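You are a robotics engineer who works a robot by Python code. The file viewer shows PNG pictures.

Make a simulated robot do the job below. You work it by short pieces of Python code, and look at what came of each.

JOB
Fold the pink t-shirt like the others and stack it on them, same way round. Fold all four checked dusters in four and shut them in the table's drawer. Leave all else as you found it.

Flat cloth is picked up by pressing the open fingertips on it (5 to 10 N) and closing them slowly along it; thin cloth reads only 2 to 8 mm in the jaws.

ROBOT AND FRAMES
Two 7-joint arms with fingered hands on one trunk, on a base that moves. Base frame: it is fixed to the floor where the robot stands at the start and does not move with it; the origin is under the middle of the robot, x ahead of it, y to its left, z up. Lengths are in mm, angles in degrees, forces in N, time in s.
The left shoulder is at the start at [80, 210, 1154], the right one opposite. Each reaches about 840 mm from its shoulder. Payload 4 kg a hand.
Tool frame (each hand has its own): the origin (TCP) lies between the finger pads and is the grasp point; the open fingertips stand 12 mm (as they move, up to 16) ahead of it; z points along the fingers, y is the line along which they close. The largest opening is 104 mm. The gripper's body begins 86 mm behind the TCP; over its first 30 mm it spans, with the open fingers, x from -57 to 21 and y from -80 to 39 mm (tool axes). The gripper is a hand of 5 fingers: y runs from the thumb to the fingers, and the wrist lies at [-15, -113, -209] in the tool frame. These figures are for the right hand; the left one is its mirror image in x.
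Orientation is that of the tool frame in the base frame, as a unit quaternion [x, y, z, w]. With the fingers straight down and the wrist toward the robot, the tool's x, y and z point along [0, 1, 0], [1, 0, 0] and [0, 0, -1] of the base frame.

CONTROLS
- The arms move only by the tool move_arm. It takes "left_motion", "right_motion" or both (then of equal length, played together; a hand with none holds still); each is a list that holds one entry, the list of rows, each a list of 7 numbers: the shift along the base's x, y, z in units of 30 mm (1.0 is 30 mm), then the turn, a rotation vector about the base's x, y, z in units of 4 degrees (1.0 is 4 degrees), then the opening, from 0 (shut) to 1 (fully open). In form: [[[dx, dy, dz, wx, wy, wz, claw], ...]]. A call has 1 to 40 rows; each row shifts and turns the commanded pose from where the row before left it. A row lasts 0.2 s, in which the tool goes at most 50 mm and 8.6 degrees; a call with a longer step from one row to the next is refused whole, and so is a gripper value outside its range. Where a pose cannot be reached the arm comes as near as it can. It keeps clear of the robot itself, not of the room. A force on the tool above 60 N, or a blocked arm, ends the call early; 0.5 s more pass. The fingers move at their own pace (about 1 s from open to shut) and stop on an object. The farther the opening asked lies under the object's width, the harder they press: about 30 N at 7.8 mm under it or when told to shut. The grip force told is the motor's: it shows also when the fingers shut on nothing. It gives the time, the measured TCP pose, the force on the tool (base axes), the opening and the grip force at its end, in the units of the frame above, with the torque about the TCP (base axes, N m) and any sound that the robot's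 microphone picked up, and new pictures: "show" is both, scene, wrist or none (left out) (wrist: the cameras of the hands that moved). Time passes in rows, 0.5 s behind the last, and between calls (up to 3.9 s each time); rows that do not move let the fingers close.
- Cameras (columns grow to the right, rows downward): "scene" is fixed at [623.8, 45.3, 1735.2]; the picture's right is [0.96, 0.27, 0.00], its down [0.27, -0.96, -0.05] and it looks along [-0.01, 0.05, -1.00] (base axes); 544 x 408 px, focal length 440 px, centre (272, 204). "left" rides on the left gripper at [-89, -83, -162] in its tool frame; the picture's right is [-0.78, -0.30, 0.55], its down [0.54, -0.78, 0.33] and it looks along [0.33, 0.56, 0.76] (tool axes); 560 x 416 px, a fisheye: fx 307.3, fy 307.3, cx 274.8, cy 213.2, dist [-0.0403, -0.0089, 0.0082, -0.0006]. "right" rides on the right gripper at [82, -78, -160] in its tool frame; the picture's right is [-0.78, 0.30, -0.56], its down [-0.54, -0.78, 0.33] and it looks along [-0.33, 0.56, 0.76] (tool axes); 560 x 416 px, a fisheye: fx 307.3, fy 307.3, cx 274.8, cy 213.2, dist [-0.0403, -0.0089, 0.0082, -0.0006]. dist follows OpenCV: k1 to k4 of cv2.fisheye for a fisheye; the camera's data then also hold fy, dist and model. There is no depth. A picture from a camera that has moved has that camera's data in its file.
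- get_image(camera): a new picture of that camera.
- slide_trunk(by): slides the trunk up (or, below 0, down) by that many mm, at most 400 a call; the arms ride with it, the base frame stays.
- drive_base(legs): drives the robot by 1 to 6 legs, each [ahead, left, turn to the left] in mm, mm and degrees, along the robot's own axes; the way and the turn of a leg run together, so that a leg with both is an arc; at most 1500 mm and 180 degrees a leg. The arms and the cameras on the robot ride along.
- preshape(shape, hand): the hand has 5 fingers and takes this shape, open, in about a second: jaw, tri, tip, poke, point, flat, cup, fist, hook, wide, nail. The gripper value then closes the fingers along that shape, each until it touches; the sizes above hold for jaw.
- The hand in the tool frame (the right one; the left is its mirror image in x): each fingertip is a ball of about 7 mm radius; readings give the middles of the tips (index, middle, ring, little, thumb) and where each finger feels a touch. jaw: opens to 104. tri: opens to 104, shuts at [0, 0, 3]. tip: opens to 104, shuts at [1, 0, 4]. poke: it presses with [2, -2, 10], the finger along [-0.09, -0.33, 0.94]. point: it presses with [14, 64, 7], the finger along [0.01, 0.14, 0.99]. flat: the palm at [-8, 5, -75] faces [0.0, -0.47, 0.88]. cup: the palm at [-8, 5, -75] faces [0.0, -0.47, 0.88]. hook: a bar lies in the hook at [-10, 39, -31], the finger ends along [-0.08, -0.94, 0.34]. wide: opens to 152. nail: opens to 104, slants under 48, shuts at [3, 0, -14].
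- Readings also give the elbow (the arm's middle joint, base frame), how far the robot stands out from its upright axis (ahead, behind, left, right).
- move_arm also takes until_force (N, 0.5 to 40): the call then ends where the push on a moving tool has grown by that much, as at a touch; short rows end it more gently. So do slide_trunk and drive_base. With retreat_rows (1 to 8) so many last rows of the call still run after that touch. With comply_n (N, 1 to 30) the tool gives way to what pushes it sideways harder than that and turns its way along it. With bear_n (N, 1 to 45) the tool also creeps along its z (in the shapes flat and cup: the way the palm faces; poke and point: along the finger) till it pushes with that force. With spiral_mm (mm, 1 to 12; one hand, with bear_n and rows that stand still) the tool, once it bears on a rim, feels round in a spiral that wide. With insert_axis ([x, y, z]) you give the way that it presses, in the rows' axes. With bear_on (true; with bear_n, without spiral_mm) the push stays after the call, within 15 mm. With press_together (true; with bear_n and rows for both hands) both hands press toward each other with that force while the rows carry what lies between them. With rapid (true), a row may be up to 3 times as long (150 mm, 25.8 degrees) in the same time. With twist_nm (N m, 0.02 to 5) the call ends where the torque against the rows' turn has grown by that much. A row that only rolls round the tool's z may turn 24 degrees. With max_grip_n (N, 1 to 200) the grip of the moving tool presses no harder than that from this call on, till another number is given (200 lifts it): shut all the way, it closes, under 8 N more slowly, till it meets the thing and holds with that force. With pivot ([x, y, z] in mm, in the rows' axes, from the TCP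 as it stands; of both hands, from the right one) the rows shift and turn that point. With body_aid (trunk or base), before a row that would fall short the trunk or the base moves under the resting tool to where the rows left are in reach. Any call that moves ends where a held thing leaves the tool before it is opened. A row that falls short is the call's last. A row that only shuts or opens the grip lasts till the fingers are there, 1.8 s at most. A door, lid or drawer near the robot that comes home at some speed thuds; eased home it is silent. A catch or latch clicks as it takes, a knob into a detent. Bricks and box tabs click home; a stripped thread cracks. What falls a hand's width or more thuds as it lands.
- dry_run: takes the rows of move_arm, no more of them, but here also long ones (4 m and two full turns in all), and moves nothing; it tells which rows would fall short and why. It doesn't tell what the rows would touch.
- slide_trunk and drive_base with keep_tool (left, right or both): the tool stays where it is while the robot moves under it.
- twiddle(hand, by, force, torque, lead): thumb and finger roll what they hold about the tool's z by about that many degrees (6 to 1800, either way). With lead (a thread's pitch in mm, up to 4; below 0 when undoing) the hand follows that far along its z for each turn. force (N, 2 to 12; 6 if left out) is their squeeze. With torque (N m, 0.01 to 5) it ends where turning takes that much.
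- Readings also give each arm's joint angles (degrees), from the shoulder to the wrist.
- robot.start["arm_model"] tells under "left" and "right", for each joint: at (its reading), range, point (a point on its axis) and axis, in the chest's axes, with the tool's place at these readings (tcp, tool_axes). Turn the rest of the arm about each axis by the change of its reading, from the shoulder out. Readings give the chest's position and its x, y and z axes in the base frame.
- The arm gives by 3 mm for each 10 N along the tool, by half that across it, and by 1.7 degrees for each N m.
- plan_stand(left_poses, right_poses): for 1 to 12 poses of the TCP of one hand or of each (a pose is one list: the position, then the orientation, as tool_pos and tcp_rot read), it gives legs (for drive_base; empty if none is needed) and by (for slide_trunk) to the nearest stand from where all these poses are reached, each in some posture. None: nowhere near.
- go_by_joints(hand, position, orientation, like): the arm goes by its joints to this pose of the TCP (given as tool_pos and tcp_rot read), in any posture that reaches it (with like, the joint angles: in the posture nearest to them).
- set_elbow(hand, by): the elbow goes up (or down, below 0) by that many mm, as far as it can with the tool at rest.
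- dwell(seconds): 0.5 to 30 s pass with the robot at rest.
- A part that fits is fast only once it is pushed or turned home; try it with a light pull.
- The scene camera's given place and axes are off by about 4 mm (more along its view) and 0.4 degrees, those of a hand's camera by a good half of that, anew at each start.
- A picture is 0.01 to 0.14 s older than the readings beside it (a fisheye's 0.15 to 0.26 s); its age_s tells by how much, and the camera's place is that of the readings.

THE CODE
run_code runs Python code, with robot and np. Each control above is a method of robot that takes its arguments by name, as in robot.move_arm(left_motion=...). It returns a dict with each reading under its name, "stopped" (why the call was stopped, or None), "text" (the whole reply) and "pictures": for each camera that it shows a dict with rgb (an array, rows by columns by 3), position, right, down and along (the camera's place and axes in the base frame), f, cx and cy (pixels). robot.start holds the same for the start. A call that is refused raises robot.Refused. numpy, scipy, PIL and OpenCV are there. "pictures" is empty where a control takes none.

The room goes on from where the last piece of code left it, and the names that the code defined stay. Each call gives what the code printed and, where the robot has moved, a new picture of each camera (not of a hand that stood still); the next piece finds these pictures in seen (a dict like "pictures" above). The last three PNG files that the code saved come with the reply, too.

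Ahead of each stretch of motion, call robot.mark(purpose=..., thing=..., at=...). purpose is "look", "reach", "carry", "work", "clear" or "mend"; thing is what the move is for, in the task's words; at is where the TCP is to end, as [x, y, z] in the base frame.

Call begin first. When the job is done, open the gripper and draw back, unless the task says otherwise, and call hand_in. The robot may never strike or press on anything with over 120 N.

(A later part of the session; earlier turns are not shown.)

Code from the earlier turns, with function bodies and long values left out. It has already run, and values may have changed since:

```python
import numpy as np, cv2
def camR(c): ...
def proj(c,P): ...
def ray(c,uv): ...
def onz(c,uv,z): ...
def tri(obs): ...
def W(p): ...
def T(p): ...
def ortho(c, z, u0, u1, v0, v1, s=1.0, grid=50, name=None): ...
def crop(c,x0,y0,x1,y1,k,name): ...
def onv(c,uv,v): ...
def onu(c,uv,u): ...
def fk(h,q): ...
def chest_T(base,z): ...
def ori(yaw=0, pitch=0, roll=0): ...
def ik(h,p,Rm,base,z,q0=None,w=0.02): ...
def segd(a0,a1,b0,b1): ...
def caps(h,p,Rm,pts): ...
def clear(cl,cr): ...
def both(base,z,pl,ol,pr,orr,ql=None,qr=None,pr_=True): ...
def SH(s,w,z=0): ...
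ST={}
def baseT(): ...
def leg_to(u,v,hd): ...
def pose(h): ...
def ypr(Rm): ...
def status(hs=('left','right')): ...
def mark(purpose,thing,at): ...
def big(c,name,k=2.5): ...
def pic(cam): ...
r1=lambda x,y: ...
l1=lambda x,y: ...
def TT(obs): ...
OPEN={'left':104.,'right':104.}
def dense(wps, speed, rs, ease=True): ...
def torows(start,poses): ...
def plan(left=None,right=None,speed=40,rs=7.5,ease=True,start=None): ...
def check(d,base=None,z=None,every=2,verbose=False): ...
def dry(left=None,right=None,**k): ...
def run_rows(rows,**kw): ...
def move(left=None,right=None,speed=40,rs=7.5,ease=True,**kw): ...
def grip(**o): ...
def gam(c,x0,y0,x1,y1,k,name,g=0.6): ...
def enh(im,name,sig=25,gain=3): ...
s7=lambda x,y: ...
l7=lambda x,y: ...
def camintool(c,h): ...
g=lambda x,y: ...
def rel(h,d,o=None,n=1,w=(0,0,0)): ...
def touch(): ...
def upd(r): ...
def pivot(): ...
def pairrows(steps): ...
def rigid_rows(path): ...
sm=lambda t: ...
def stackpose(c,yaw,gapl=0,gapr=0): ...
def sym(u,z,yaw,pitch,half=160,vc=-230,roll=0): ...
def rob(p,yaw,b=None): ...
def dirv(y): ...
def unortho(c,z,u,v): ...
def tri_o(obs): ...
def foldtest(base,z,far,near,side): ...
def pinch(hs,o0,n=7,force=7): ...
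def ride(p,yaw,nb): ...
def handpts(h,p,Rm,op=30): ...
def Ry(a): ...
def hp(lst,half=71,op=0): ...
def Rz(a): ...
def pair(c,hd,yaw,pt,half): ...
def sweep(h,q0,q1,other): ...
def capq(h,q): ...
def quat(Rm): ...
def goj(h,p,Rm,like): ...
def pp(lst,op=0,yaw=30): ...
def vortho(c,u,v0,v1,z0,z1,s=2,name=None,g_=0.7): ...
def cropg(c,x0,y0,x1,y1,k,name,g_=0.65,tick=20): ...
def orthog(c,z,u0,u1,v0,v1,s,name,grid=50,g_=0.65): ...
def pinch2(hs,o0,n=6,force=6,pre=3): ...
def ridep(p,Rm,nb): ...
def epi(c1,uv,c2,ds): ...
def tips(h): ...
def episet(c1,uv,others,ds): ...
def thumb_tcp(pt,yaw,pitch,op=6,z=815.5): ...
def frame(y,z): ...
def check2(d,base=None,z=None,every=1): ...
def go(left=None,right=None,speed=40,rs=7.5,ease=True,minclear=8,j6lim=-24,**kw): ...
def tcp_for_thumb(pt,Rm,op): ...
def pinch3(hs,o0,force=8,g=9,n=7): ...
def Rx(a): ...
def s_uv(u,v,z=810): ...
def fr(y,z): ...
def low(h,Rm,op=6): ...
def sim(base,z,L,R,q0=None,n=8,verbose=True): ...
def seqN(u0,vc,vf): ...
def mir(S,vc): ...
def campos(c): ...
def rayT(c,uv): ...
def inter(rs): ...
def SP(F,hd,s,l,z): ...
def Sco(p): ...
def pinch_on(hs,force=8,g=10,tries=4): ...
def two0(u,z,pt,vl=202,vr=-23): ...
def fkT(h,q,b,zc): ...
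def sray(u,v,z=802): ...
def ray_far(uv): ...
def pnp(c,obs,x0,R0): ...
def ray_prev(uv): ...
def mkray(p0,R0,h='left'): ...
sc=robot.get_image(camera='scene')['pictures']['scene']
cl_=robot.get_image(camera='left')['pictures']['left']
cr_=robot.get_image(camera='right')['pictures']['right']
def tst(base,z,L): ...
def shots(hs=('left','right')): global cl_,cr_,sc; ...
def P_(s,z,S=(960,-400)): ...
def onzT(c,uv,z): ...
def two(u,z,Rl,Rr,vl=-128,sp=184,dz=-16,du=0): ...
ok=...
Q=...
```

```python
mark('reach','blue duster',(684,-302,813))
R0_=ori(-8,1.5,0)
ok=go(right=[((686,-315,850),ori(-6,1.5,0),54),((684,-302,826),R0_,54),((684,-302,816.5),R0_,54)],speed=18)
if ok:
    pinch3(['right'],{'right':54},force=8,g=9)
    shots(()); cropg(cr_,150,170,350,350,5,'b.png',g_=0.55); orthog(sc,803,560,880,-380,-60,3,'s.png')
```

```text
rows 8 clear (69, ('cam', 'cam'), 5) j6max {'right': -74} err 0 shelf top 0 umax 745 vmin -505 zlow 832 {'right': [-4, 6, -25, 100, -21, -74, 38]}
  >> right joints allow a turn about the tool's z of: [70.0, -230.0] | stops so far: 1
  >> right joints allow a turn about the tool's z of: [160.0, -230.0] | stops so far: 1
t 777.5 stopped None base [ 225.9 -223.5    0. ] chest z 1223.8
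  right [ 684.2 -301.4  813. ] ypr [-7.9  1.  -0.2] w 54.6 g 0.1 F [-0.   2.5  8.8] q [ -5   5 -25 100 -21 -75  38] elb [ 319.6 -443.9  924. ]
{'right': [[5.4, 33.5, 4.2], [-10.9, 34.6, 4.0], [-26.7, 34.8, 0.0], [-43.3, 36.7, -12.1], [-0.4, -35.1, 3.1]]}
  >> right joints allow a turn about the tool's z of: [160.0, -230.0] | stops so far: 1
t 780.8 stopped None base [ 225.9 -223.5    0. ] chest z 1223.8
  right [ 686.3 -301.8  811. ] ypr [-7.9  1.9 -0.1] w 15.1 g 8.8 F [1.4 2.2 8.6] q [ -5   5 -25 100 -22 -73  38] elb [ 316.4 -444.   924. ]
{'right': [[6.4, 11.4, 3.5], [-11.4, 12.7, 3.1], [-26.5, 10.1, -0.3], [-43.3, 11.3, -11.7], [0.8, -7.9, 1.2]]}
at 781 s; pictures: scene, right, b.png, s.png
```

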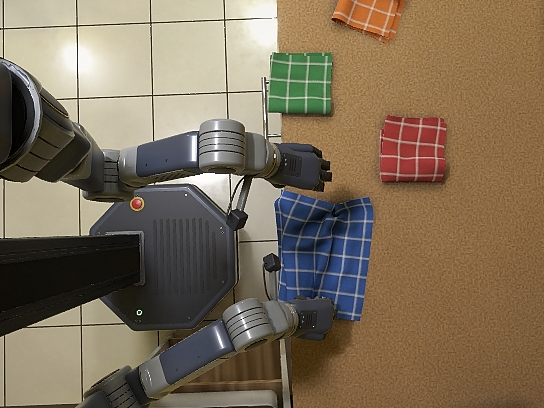

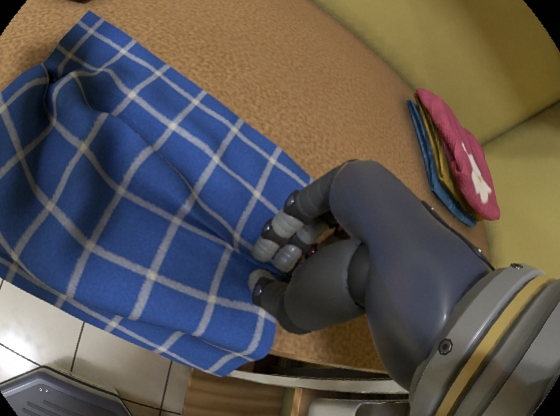

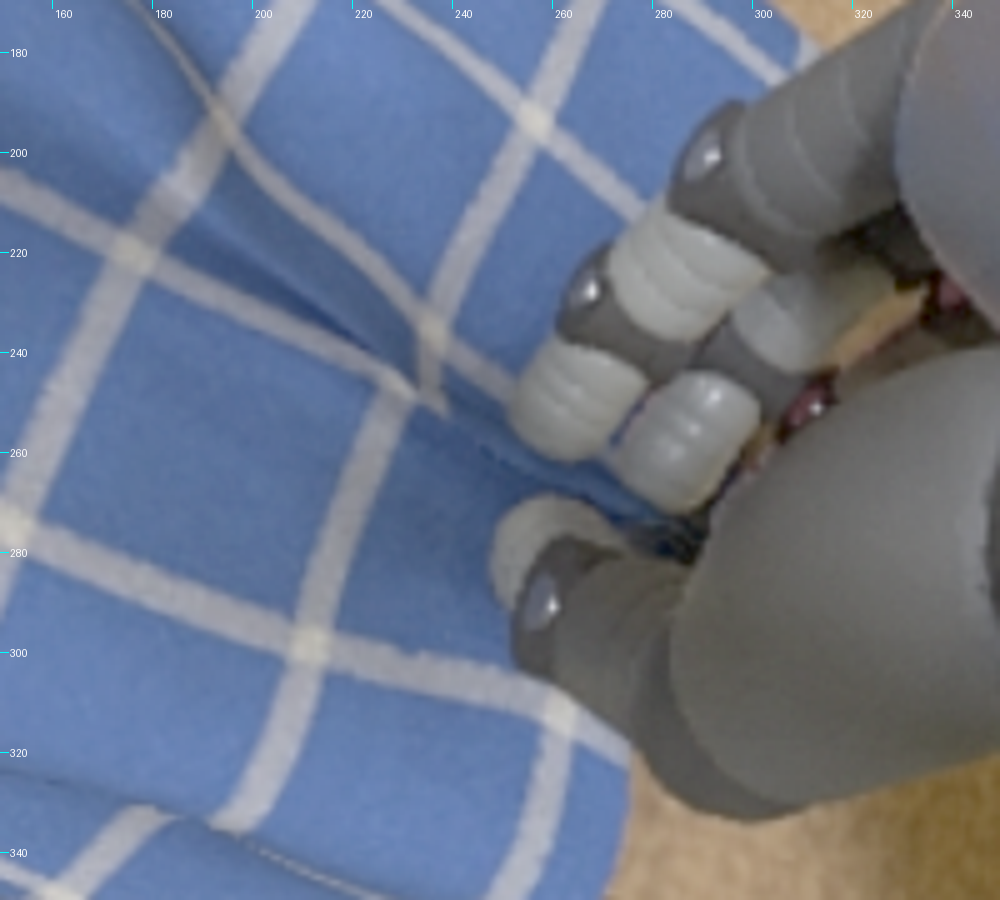

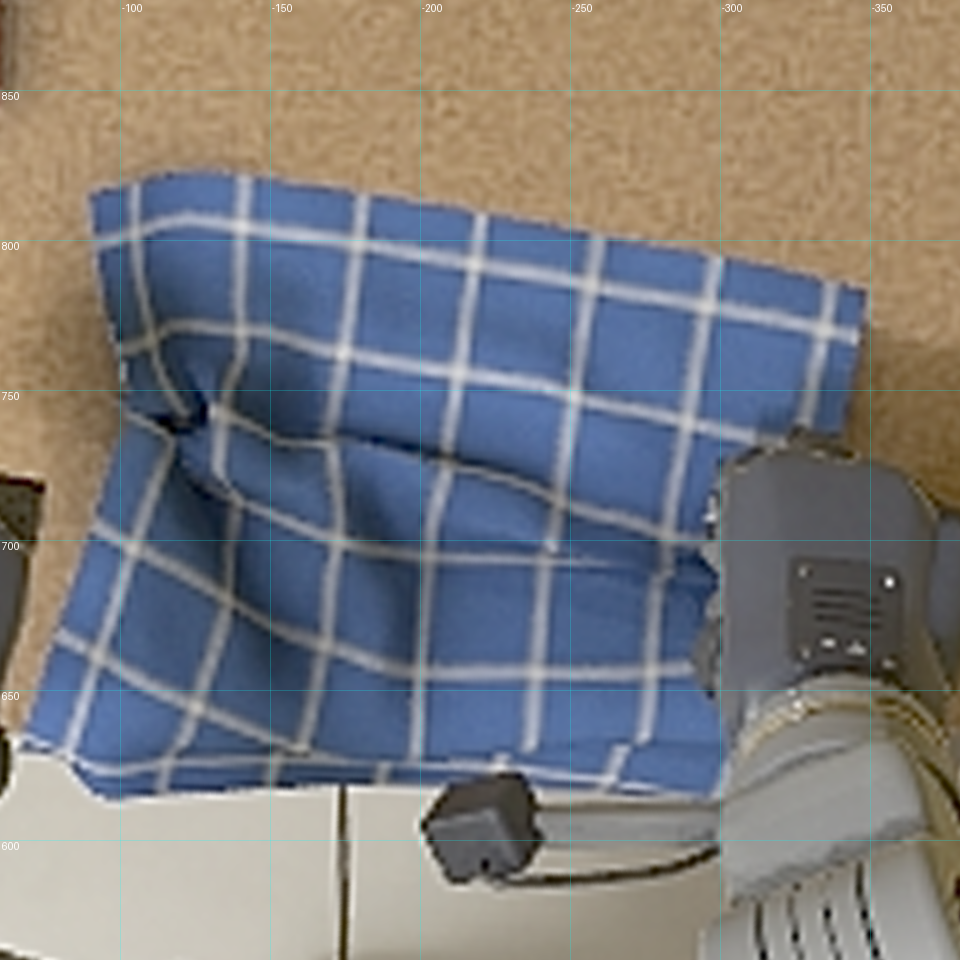

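```python
grip(right=[0,0],max_grip_n=16)
mark('reach','blue duster',(720,-139,813))
L0_=ori(-22,1.5,0)
ok=go(right=[((686,-302,830),ori(-5,1.5,10),0),((686,-302,836),ori(-2,1.5,20),0),((686,-302,836),ori(-2,1.5,20),0)],
      left=[((695,-95,890),ori(-16,1.5,0),54),((719,-135,852),L0_,54),((720,-139,830),L0_,54)],speed=20,rs=5)
status(); shots(()); cropg(cl_,200,150,420,350,4.8,'b.png',g_=0.55); orthog(cl_,808,640,790,-200,-60,6,'a.png',grid=20); print(tips('left'))
```

```text
>> right joints allow a turn about the tool's z of: [160.0, -230.0] | stops so far: 1
rows 8 clear (43, ('cam', 'cam'), 4) j6max {'left': -70, 'right': -64} err 0 shelf top 0 umax 778 vmin -503 zlow 831 {'left': [-48, 15, 43, 96, 2, -70, -19], 'right': [5, 0, -16, 105, 8, -64, 19]}
  >> left joints allow a turn about the tool's z of: [190.0, -190.0] | right joints allow a turn about the tool's z of: [80.0, -210.0] | stops so far: 1
t 784.0 stopped None base [ 225.9 -223.5    0. ] chest z 1224.0
  left [ 719.8 -139.3  829. ] ypr [-21.7   1.4   0.4] w 53.5 g 0.0 F [ 0.  -0.2  1.1] q [-51  13  45  98   2 -70 -18] elb [331.8 -65.6 929. ]
  right [ 683.4 -302.9  830.2] ypr [-2.2  0.9 19.8] w 2.7 g 16.0 F [-0.9  1.1 -0.2] q [  4  -1 -16 106   7 -63  19] elb [ 282.2 -439.3  925. ]
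[array([ 748.9, -157.5,  825.6]), array([ 755.8, -141.7,  825.9]), array([ 762.8, -125.9,  829.6]), array([ 769. , -112.8,  841.5]), array([ 687.6, -126.8,  824.9])]
at 784 s; pictures: scene, right, left, s.png, b.png, a.png
```

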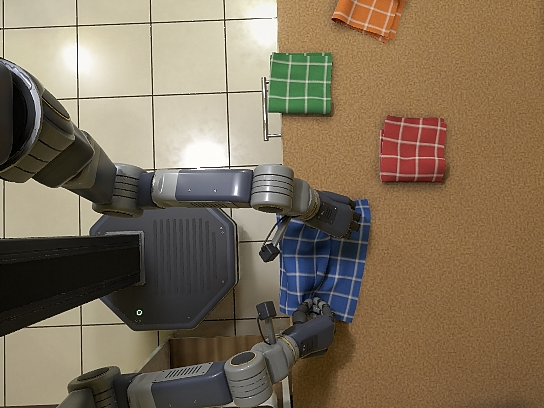

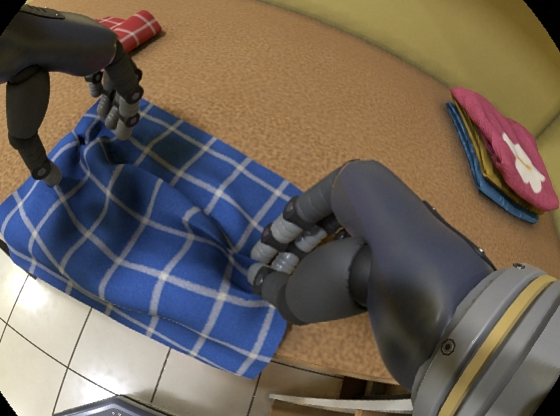

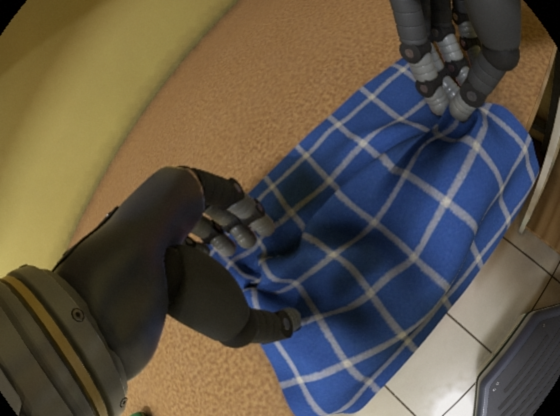

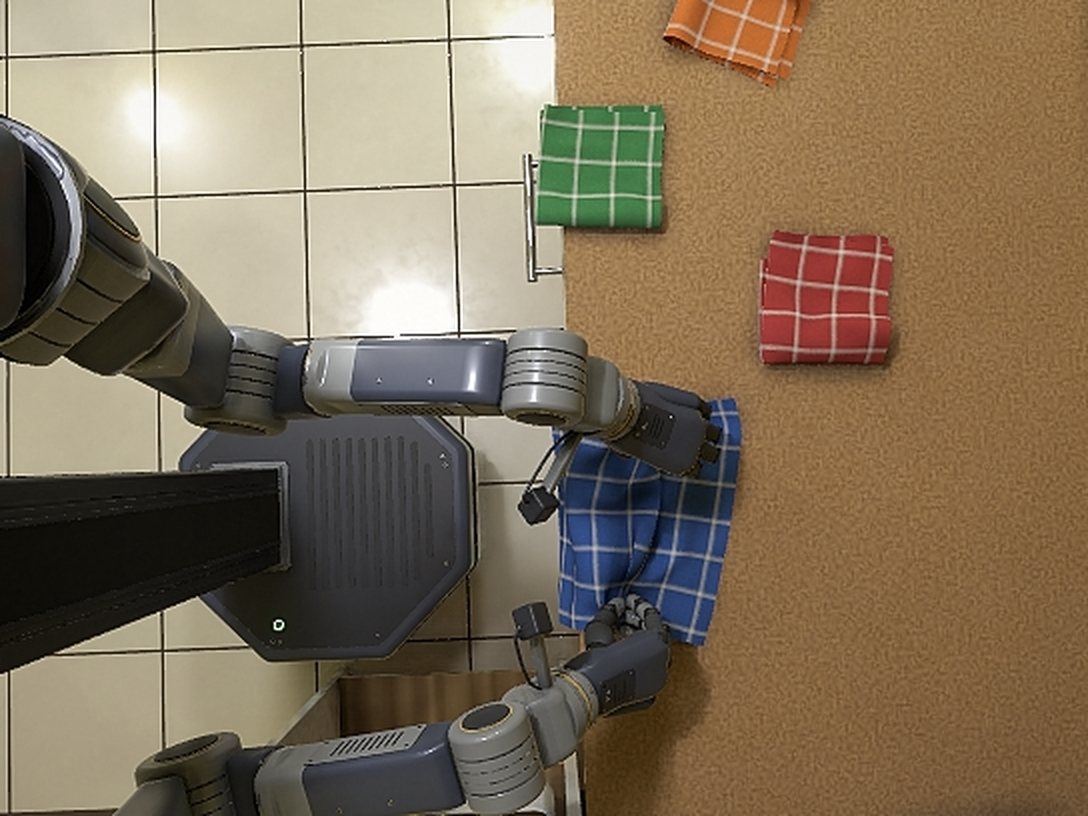

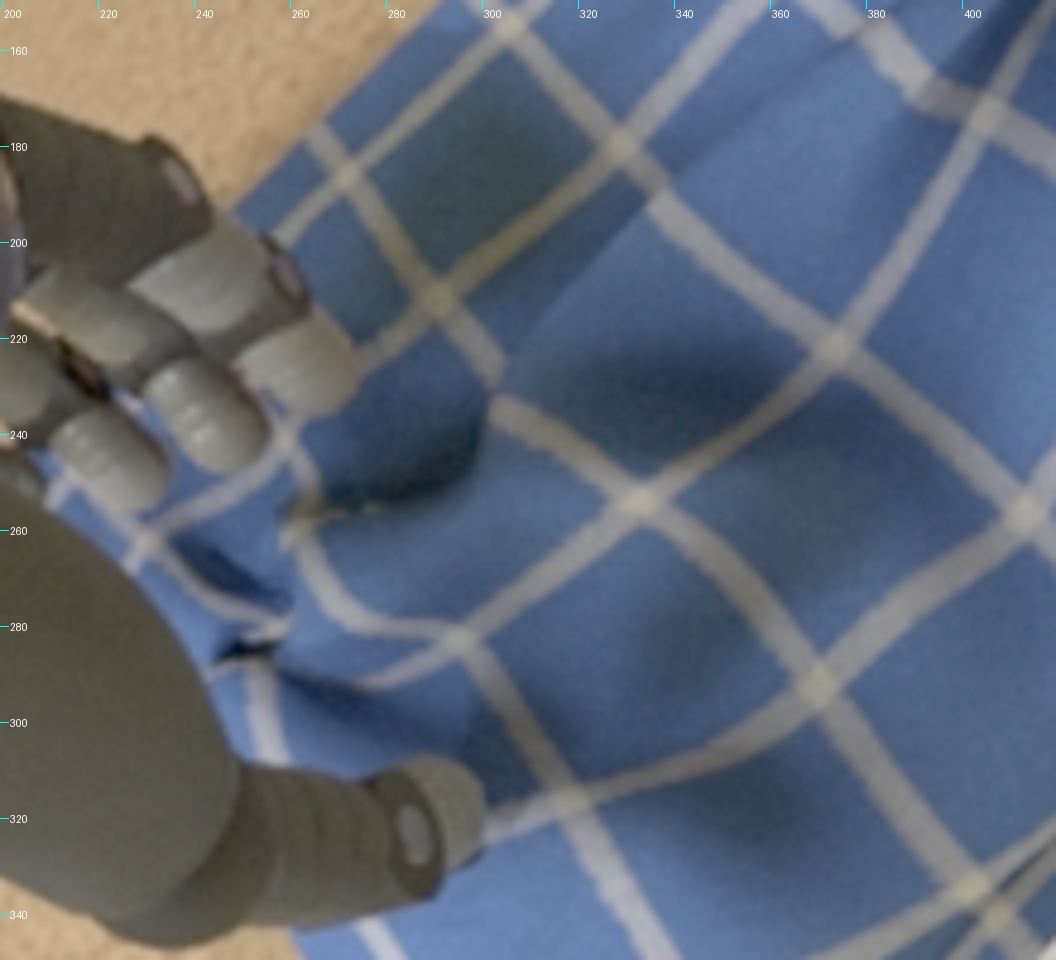

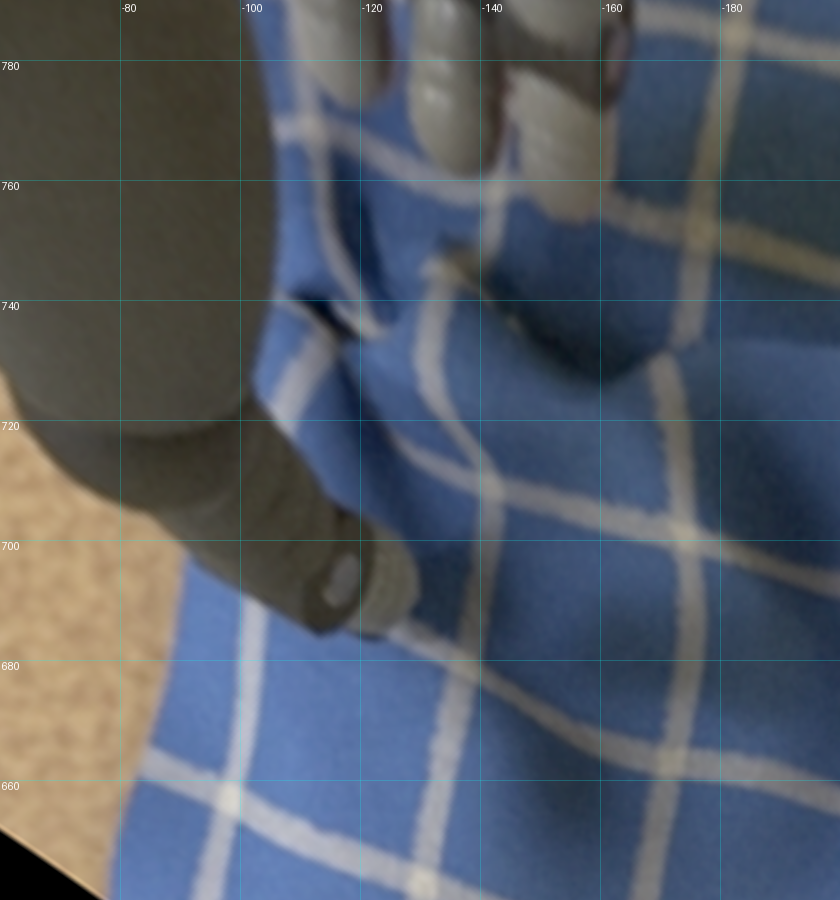

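```python
mark('reach','blue duster',(706,-135,813))
ok=go(left=[((707,-135,828),L0_,54),((706,-135,817),L0_,54)],speed=10)
if ok:
    pinch3(['left'],{'left':54},force=8,g=9)
    shots(()); cropg(cl_,200,150,420,350,4.8,'b.png',g_=0.55); cropg(cr_,0,60,200,260,5,'a.png',g_=0.55)
```

```text
rows 4 clear (46, ('cam', 'cam'), 0) j6max {'left': -68} err 0 shelf top 0 umax 772 vmin -209 zlow 832 {'left': [-51, 10, 45, 98, 4, -68, -18]}
  >> left joints allow a turn about the tool's z of: [190.0, -190.0] | stops so far: 1
  >> left joints allow a turn about the tool's z of: [190.0, -190.0] | stops so far: 1
t 786.7 stopped None base [ 225.9 -223.5    0. ] chest z 1224.0
  left [ 706.7 -134.9  811.8] ypr [-22.1   1.6  -0.1] w 53.9 g 0.0 F [-0.2  1.1  3.1] q [-52   8  44  98   5 -67 -17] elb [315.8 -46.8 925. ]
{'left': [[-6.2, 33.7, 4.2], [11.1, 34.3, 4.0], [28.3, 35.0, 0.5], [42.9, 36.2, -11.3], [-0.5, -36.3, 2.3]]}
  >> left joints allow a turn about the tool's z of: [190.0, -190.0] | stops so far: 1
t 790.6 stopped None base [ 225.9 -223.5    0. ] chest z 1224.0
  left [ 708.7 -136.1  810. ] ypr [-21.9   2.5  -0.2] w 12.6 g 9.3 F [ 3.1 -0.3  9.6] q [-52   8  44  98   5 -65 -16] elb [314.2 -45.2 925. ]
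{'left': [[-6.3, 13.1, 4.3], [11.3, 13.2, 2.5], [28.1, 8.5, -0.3], [42.9, 10.0, -12.2], [-0.9, -8.4, 1.4]]}
at 791 s; pictures: scene, left, s.png, b.png, a.png
```

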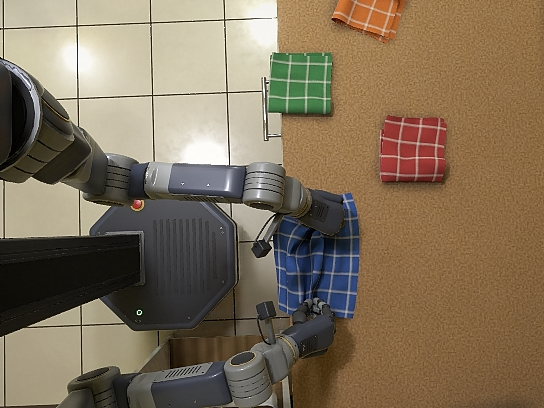

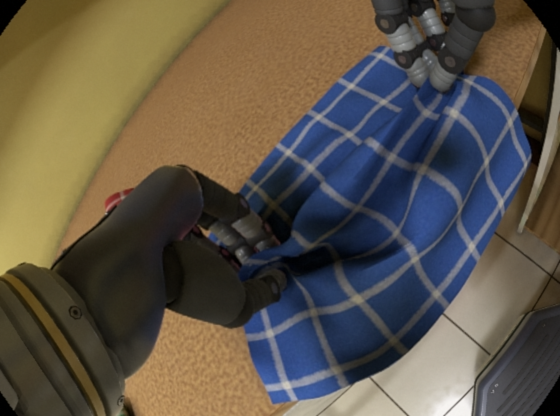

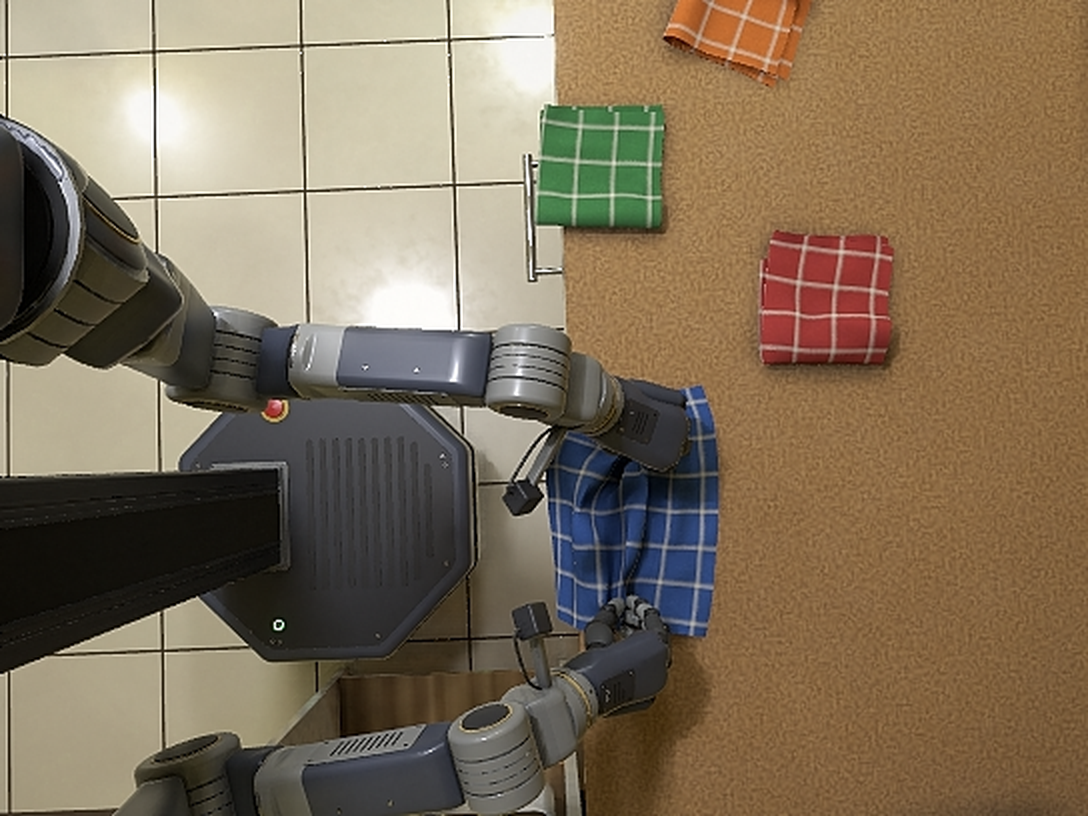

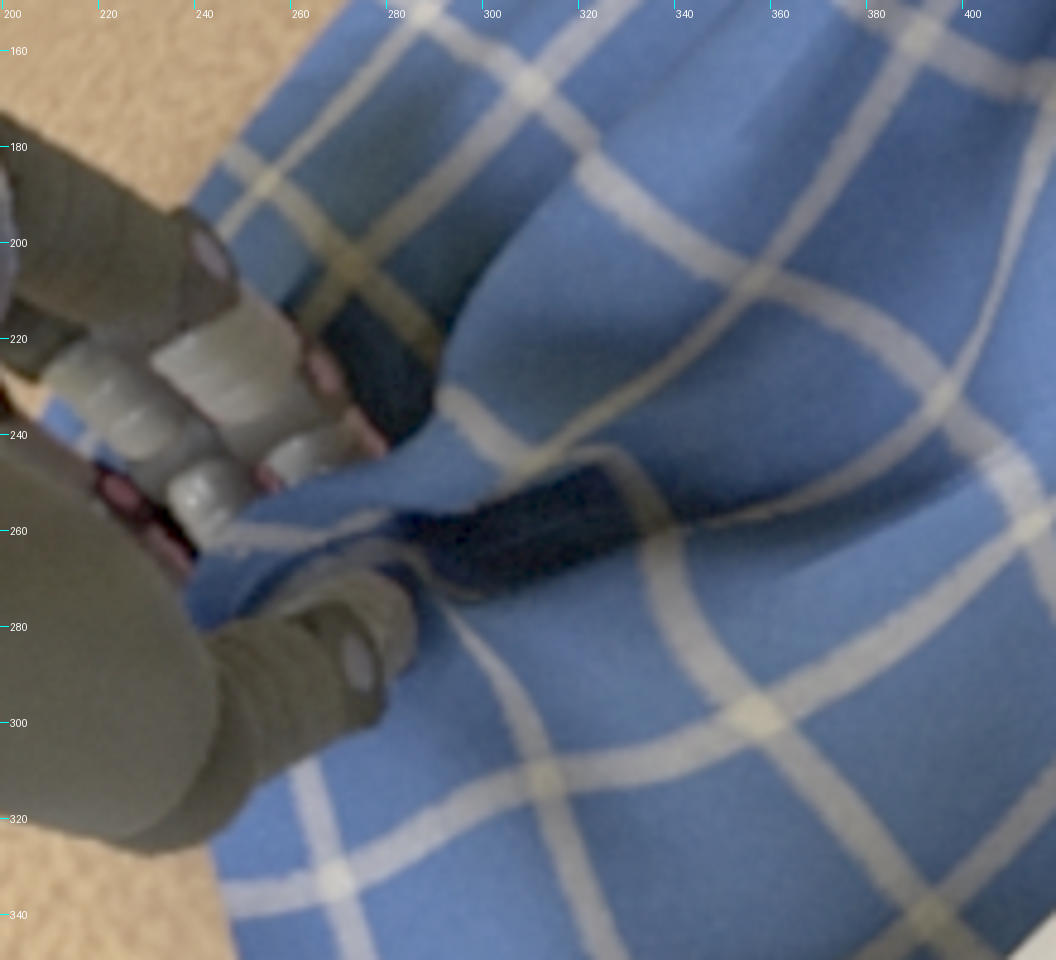

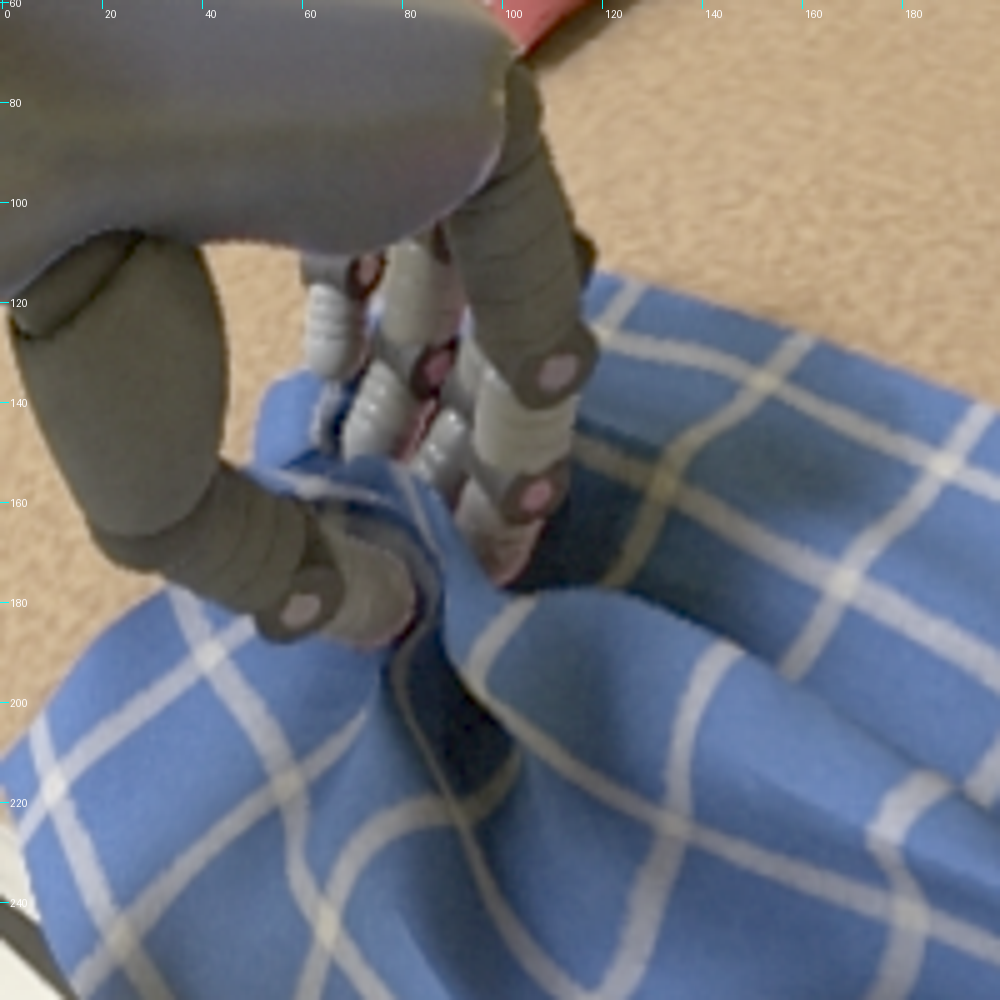

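```python
grip(left=[0,0],max_grip_n=16)
mark('work','blue duster',(775,-210,955))
ok=go(left=[((708,-134,835),ori(-20,2,-3),0),((730,-124,895),ori(-14,4,-7),0),((780,-116,945),ori(-10,6,-8),0)],
      right=[((686,-303,858),ori(-2,1.5,18),0),((722,-304,918),ori(0,4,13),0),((780,-305,968),ori(2,6,10),0)],speed=20,rs=5)
status(); shots(('left','right'))
```

```text
>> left joints allow a turn about the tool's z of: [190.0, -190.0] | stops so far: 1
rows 10 clear (51, ('cam', 'cam'), 8) j6max {'left': -68, 'right': -66} err 0 shelf top 0 umax 833 vmin -505 zlow 835 {'left': [-38, 34, 44, 98, -4, -83, -17], 'right': [1, 31, -17, 99, 6, -85, 20]}
  >> left joints allow a turn about the tool's z of: [180.0, -190.0] | right joints allow a turn about the tool's z of: [170.0, -200.0] | stops so far: 1
t 794.2 stopped None base [ 225.9 -223.5    0. ] chest z 1224.4
  left [ 777.7 -116.2  940.6] ypr [-10.5   4.9  -8.1] w 4.8 g 15.7 F [-1.5 -4.   0.8] q [-38  33  44  99  -3 -85 -18] elb [ 419.1 -120.9  965. ]
  right [ 779.5 -302.5  968.2] ypr [ 2.3  5.7 10.1] w 2.2 g 15.9 F [ 0.2  4.9 -2.5] q [  0  30 -17 101   6 -86  20] elb [ 442.6 -443.5  955. ]
at 794 s; pictures: scene, right, left, s.png, l.png, r.png
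```

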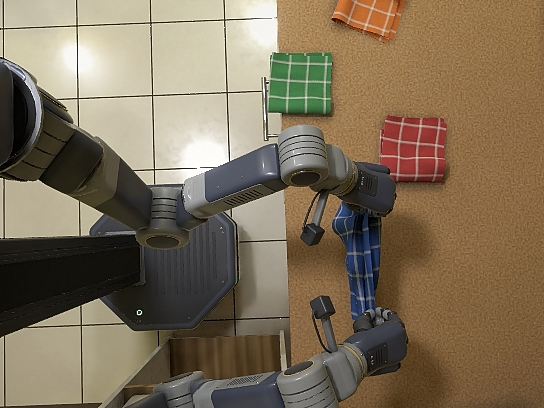

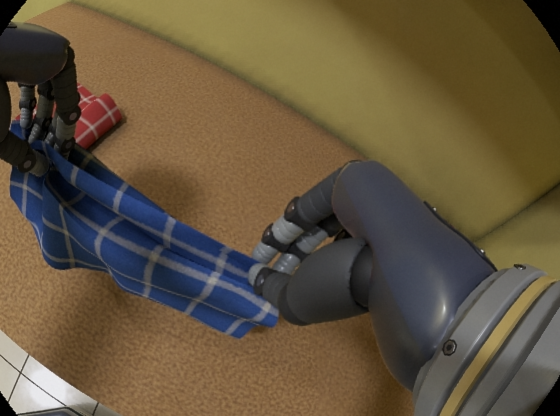

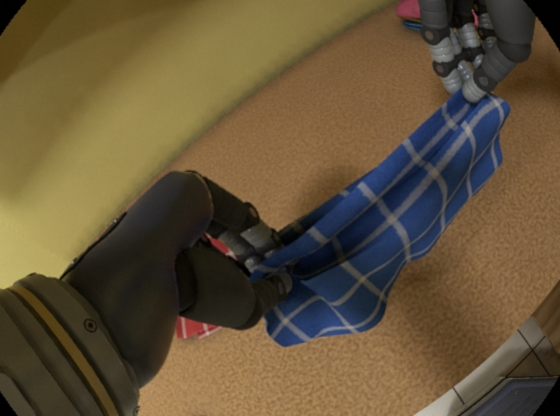

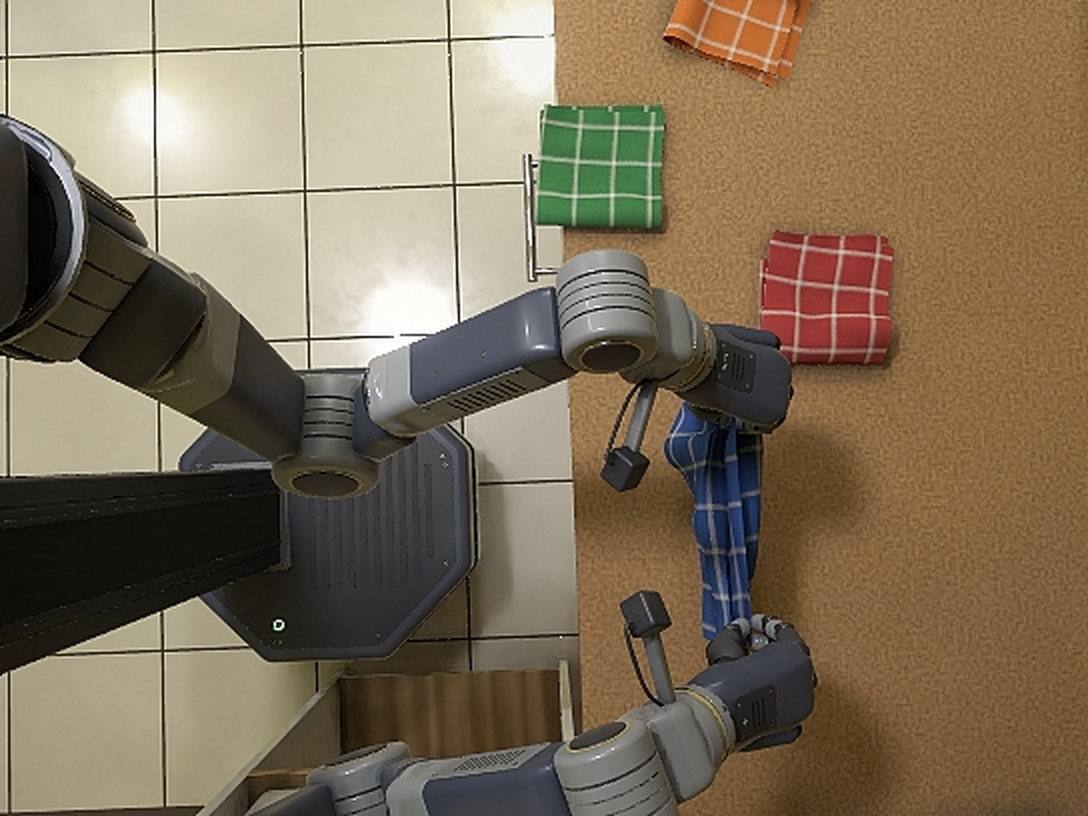

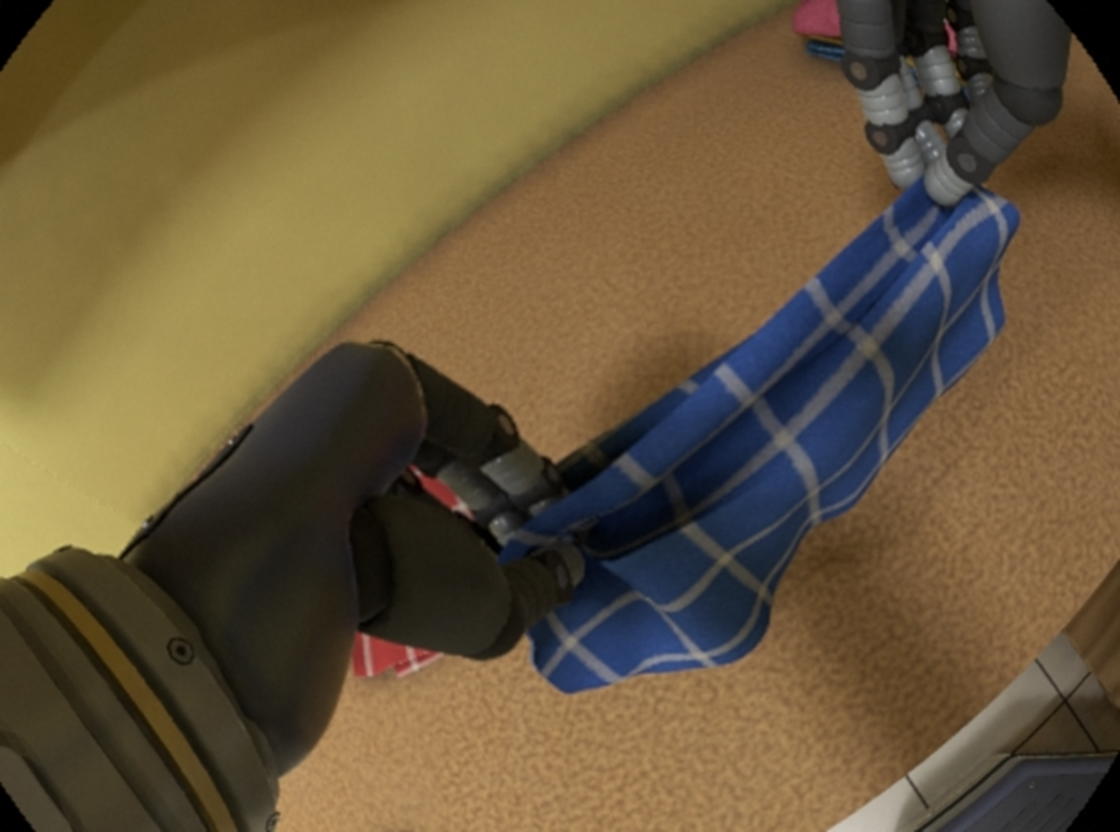

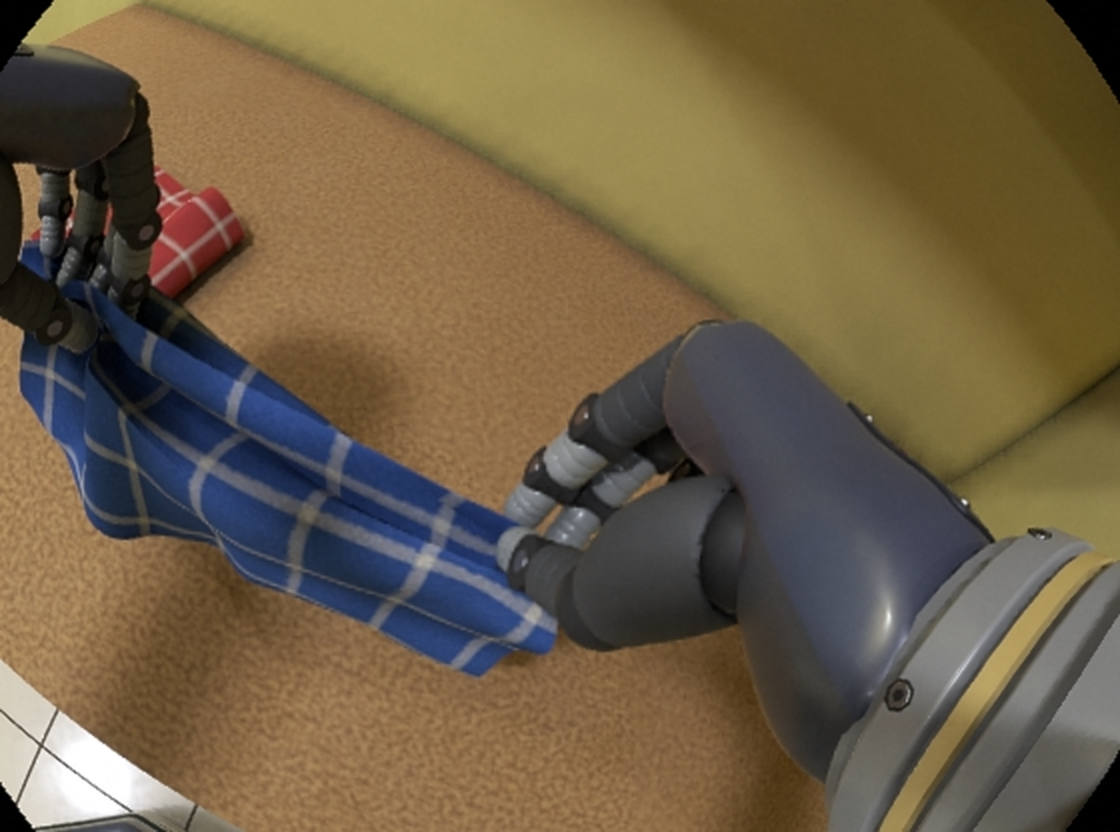

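```python
mark('work','blue duster',(645,-210,823))
ok=go(left=[((786,-119,918),ori(-10,8,-8),0),((742,-119,876),ori(-9,14,-8),0),((694,-119,843),ori(-8,21,-7),0),((657,-119,826),ori(-8,26,-6),0)],
      right=[((778,-302,938),ori(2,8,10),0),((727,-302,890),ori(2,14,10),0),((673,-302,848),ori(2,20,9),0),((636,-302,824),ori(2,24,8),0)],speed=18,rs=5)
status(); shots(('left','right')); orthog(sc,803,560,880,-370,-30,3,'s.png')
```

```text
rows 13 clear (36, ('cam', 'cam'), 12) j6max {'left': -27, 'right': -27} err 0 shelf top 0 umax 837 vmin -504 zlow 835 {'left': [-43, -23, 19, 109, -16, -27, 33], 'right': [3, -25, -21, 110, -22, -27, 23]}
  >> left joints allow a turn about the tool's z of: [50.0, -130.0] | right joints allow a turn about the tool's z of: [10.0, -100.0] | stops so far: 1
t 797.6 stopped None base [ 225.9 -223.5    0. ] chest z 1224.0
  left [ 657.8 -117.9  825.3] ypr [-7.8 26.5 -6. ] w 4.8 g 16.0 F [ 0.7 -3.6  0.4] q [-45 -25  20 110 -20 -26  38] elb [202.8  81.8 960. ]
  right [ 636.2 -303.5  824.4] ypr [ 2.1 23.9  8. ] w 2.4 g 16.0 F [0.5 2.8 0.4] q [  3 -26 -20 111 -23 -26  24] elb [ 160.4 -435.9  962. ]
at 798 s; pictures: scene, right, left, l.png, r.png, s.png
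```

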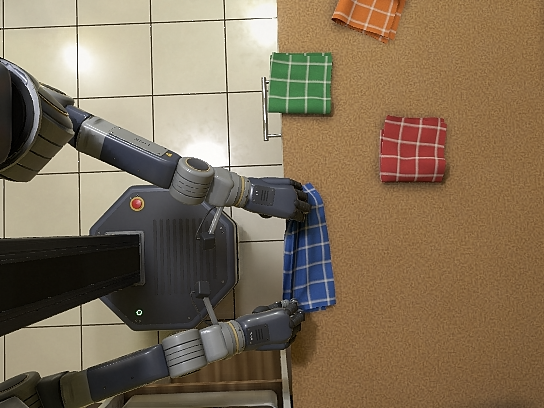

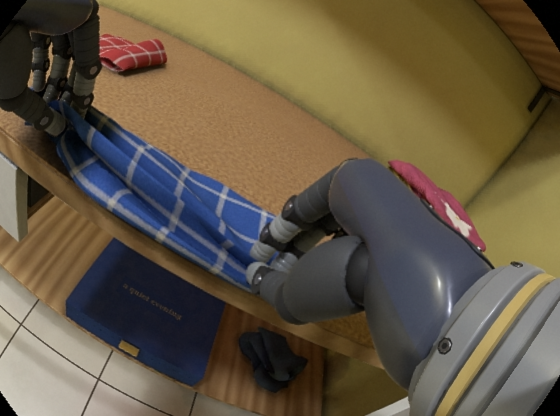

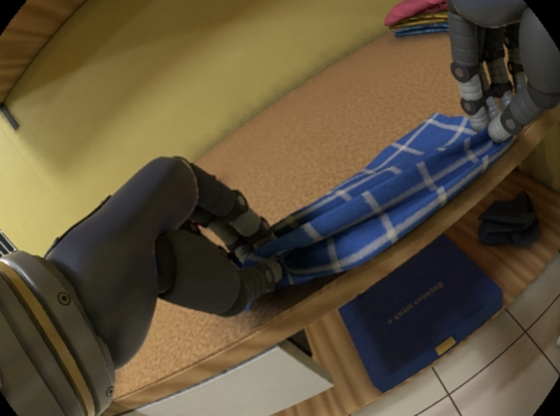

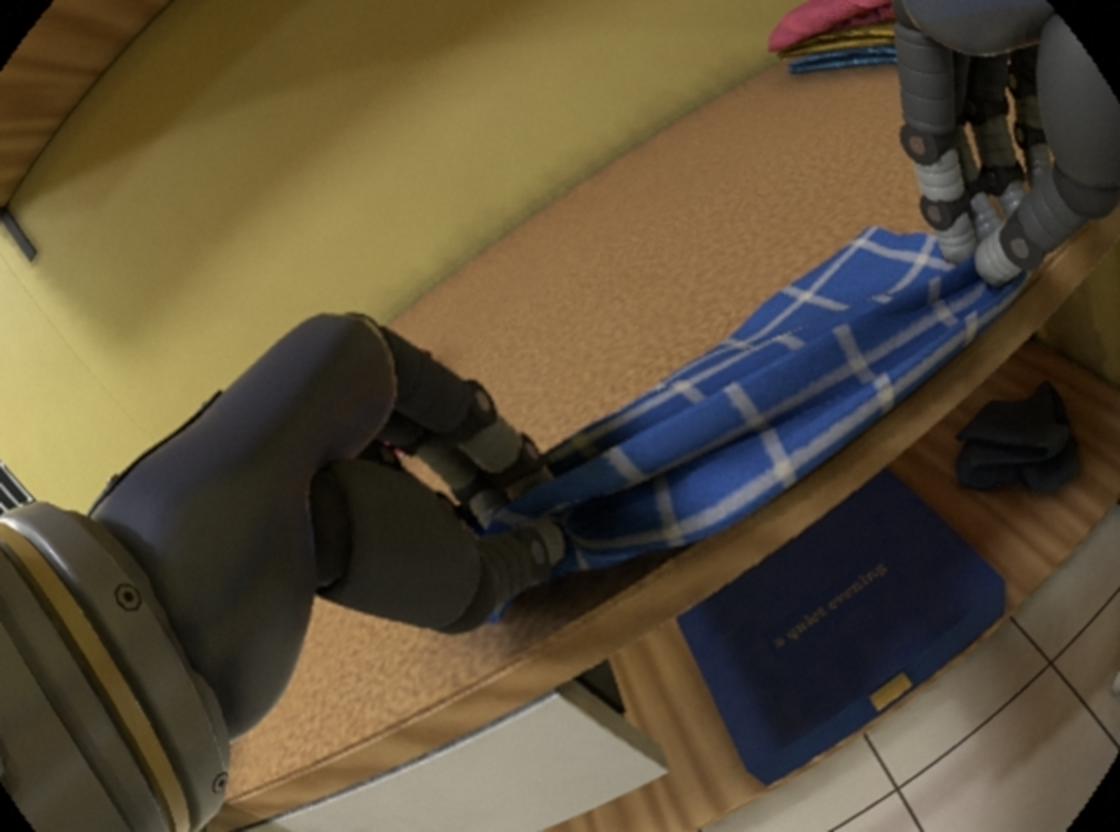

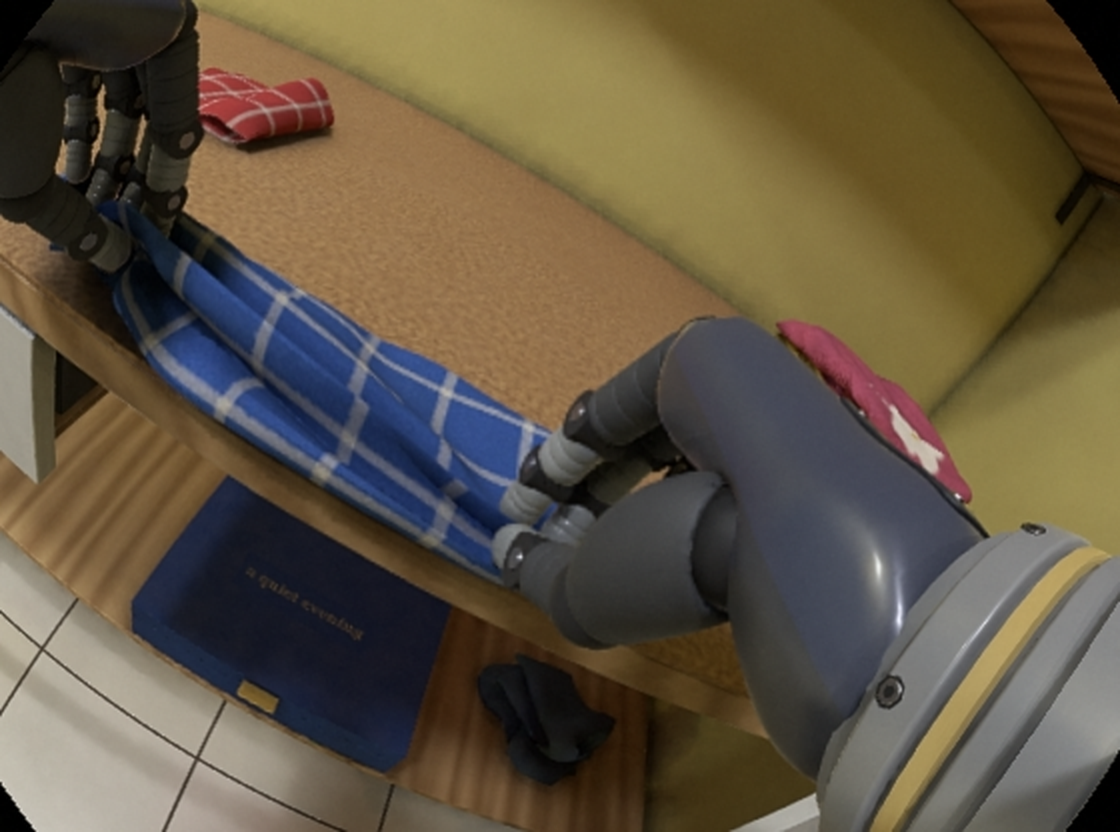

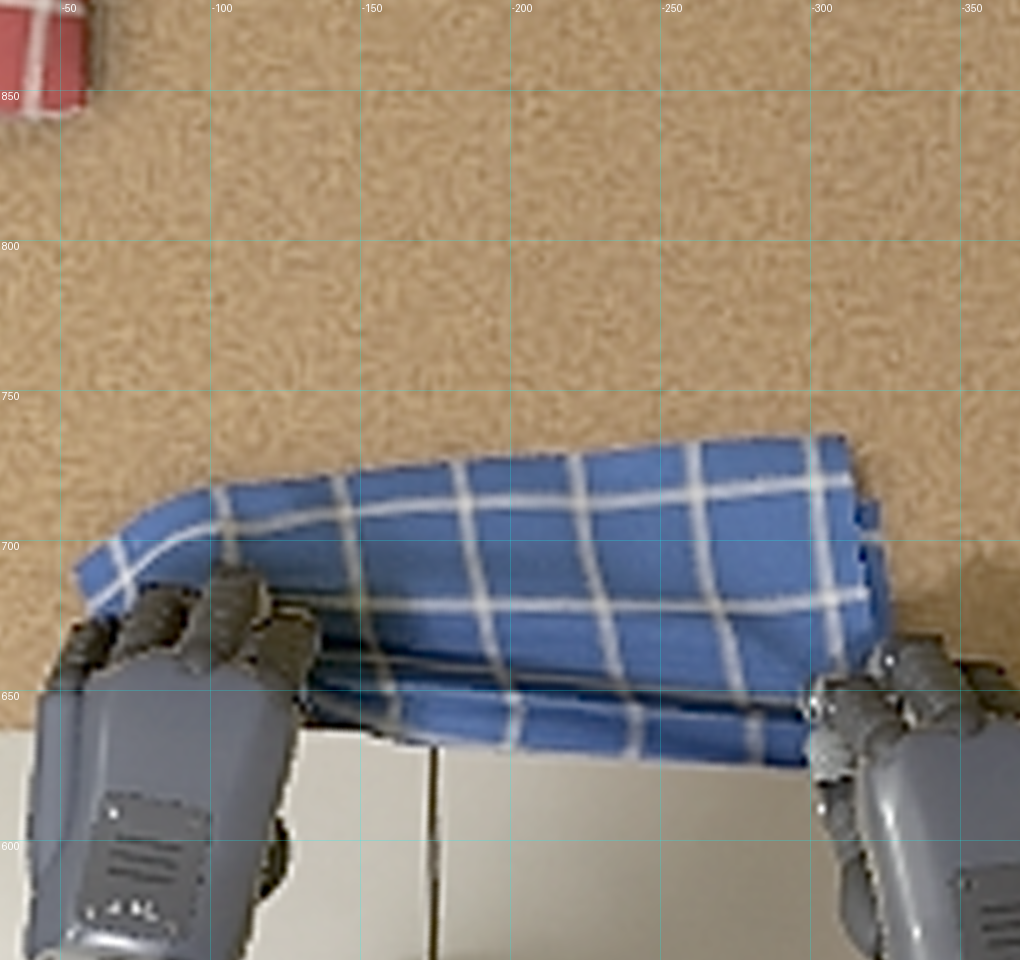

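```python
mark('clear','blue duster',(610,-210,880))
upd(robot.move_arm(left_motion=[rel('left',(0,-2,0),0,1)+rel('left',(0,0,0),14,1)+rel('left',(0,0,1),28,1)+rel('left',(0,0,0),28,1)],right_motion=[rel('right',(0,2,0),0,1)+rel('right',(0,0,0),14,1)+rel('right',(0,0,0),28,1)+rel('right',(0,0,0),28,1)]))
OPEN['left']=OPEN['right']=28
status(); shots(('left','right')); orthog(sc,803,560,880,-370,-30,3,'s.png')
```

```text
t 799.2 stopped None base [ 225.9 -223.5    0. ] chest z 1224.0
  left [ 657.1 -118.8  825.7] ypr [-7.9 26.4 -6. ] w 27.7 g 0.1 F [ 0.5 -0.1  0.5] q [-45 -25  20 110 -20 -26  38] elb [202.8  81.8 960. ]
  right [ 635.5 -302.3  823.6] ypr [ 2.  23.8  7.9] w 27.9 g 0.0 F [0.1 1.1 0.3] q [  3 -26 -21 111 -23 -27  24] elb [ 160.7 -435.   962. ]
at 799 s; pictures: scene, right, left, l.png, r.png, s.png
```

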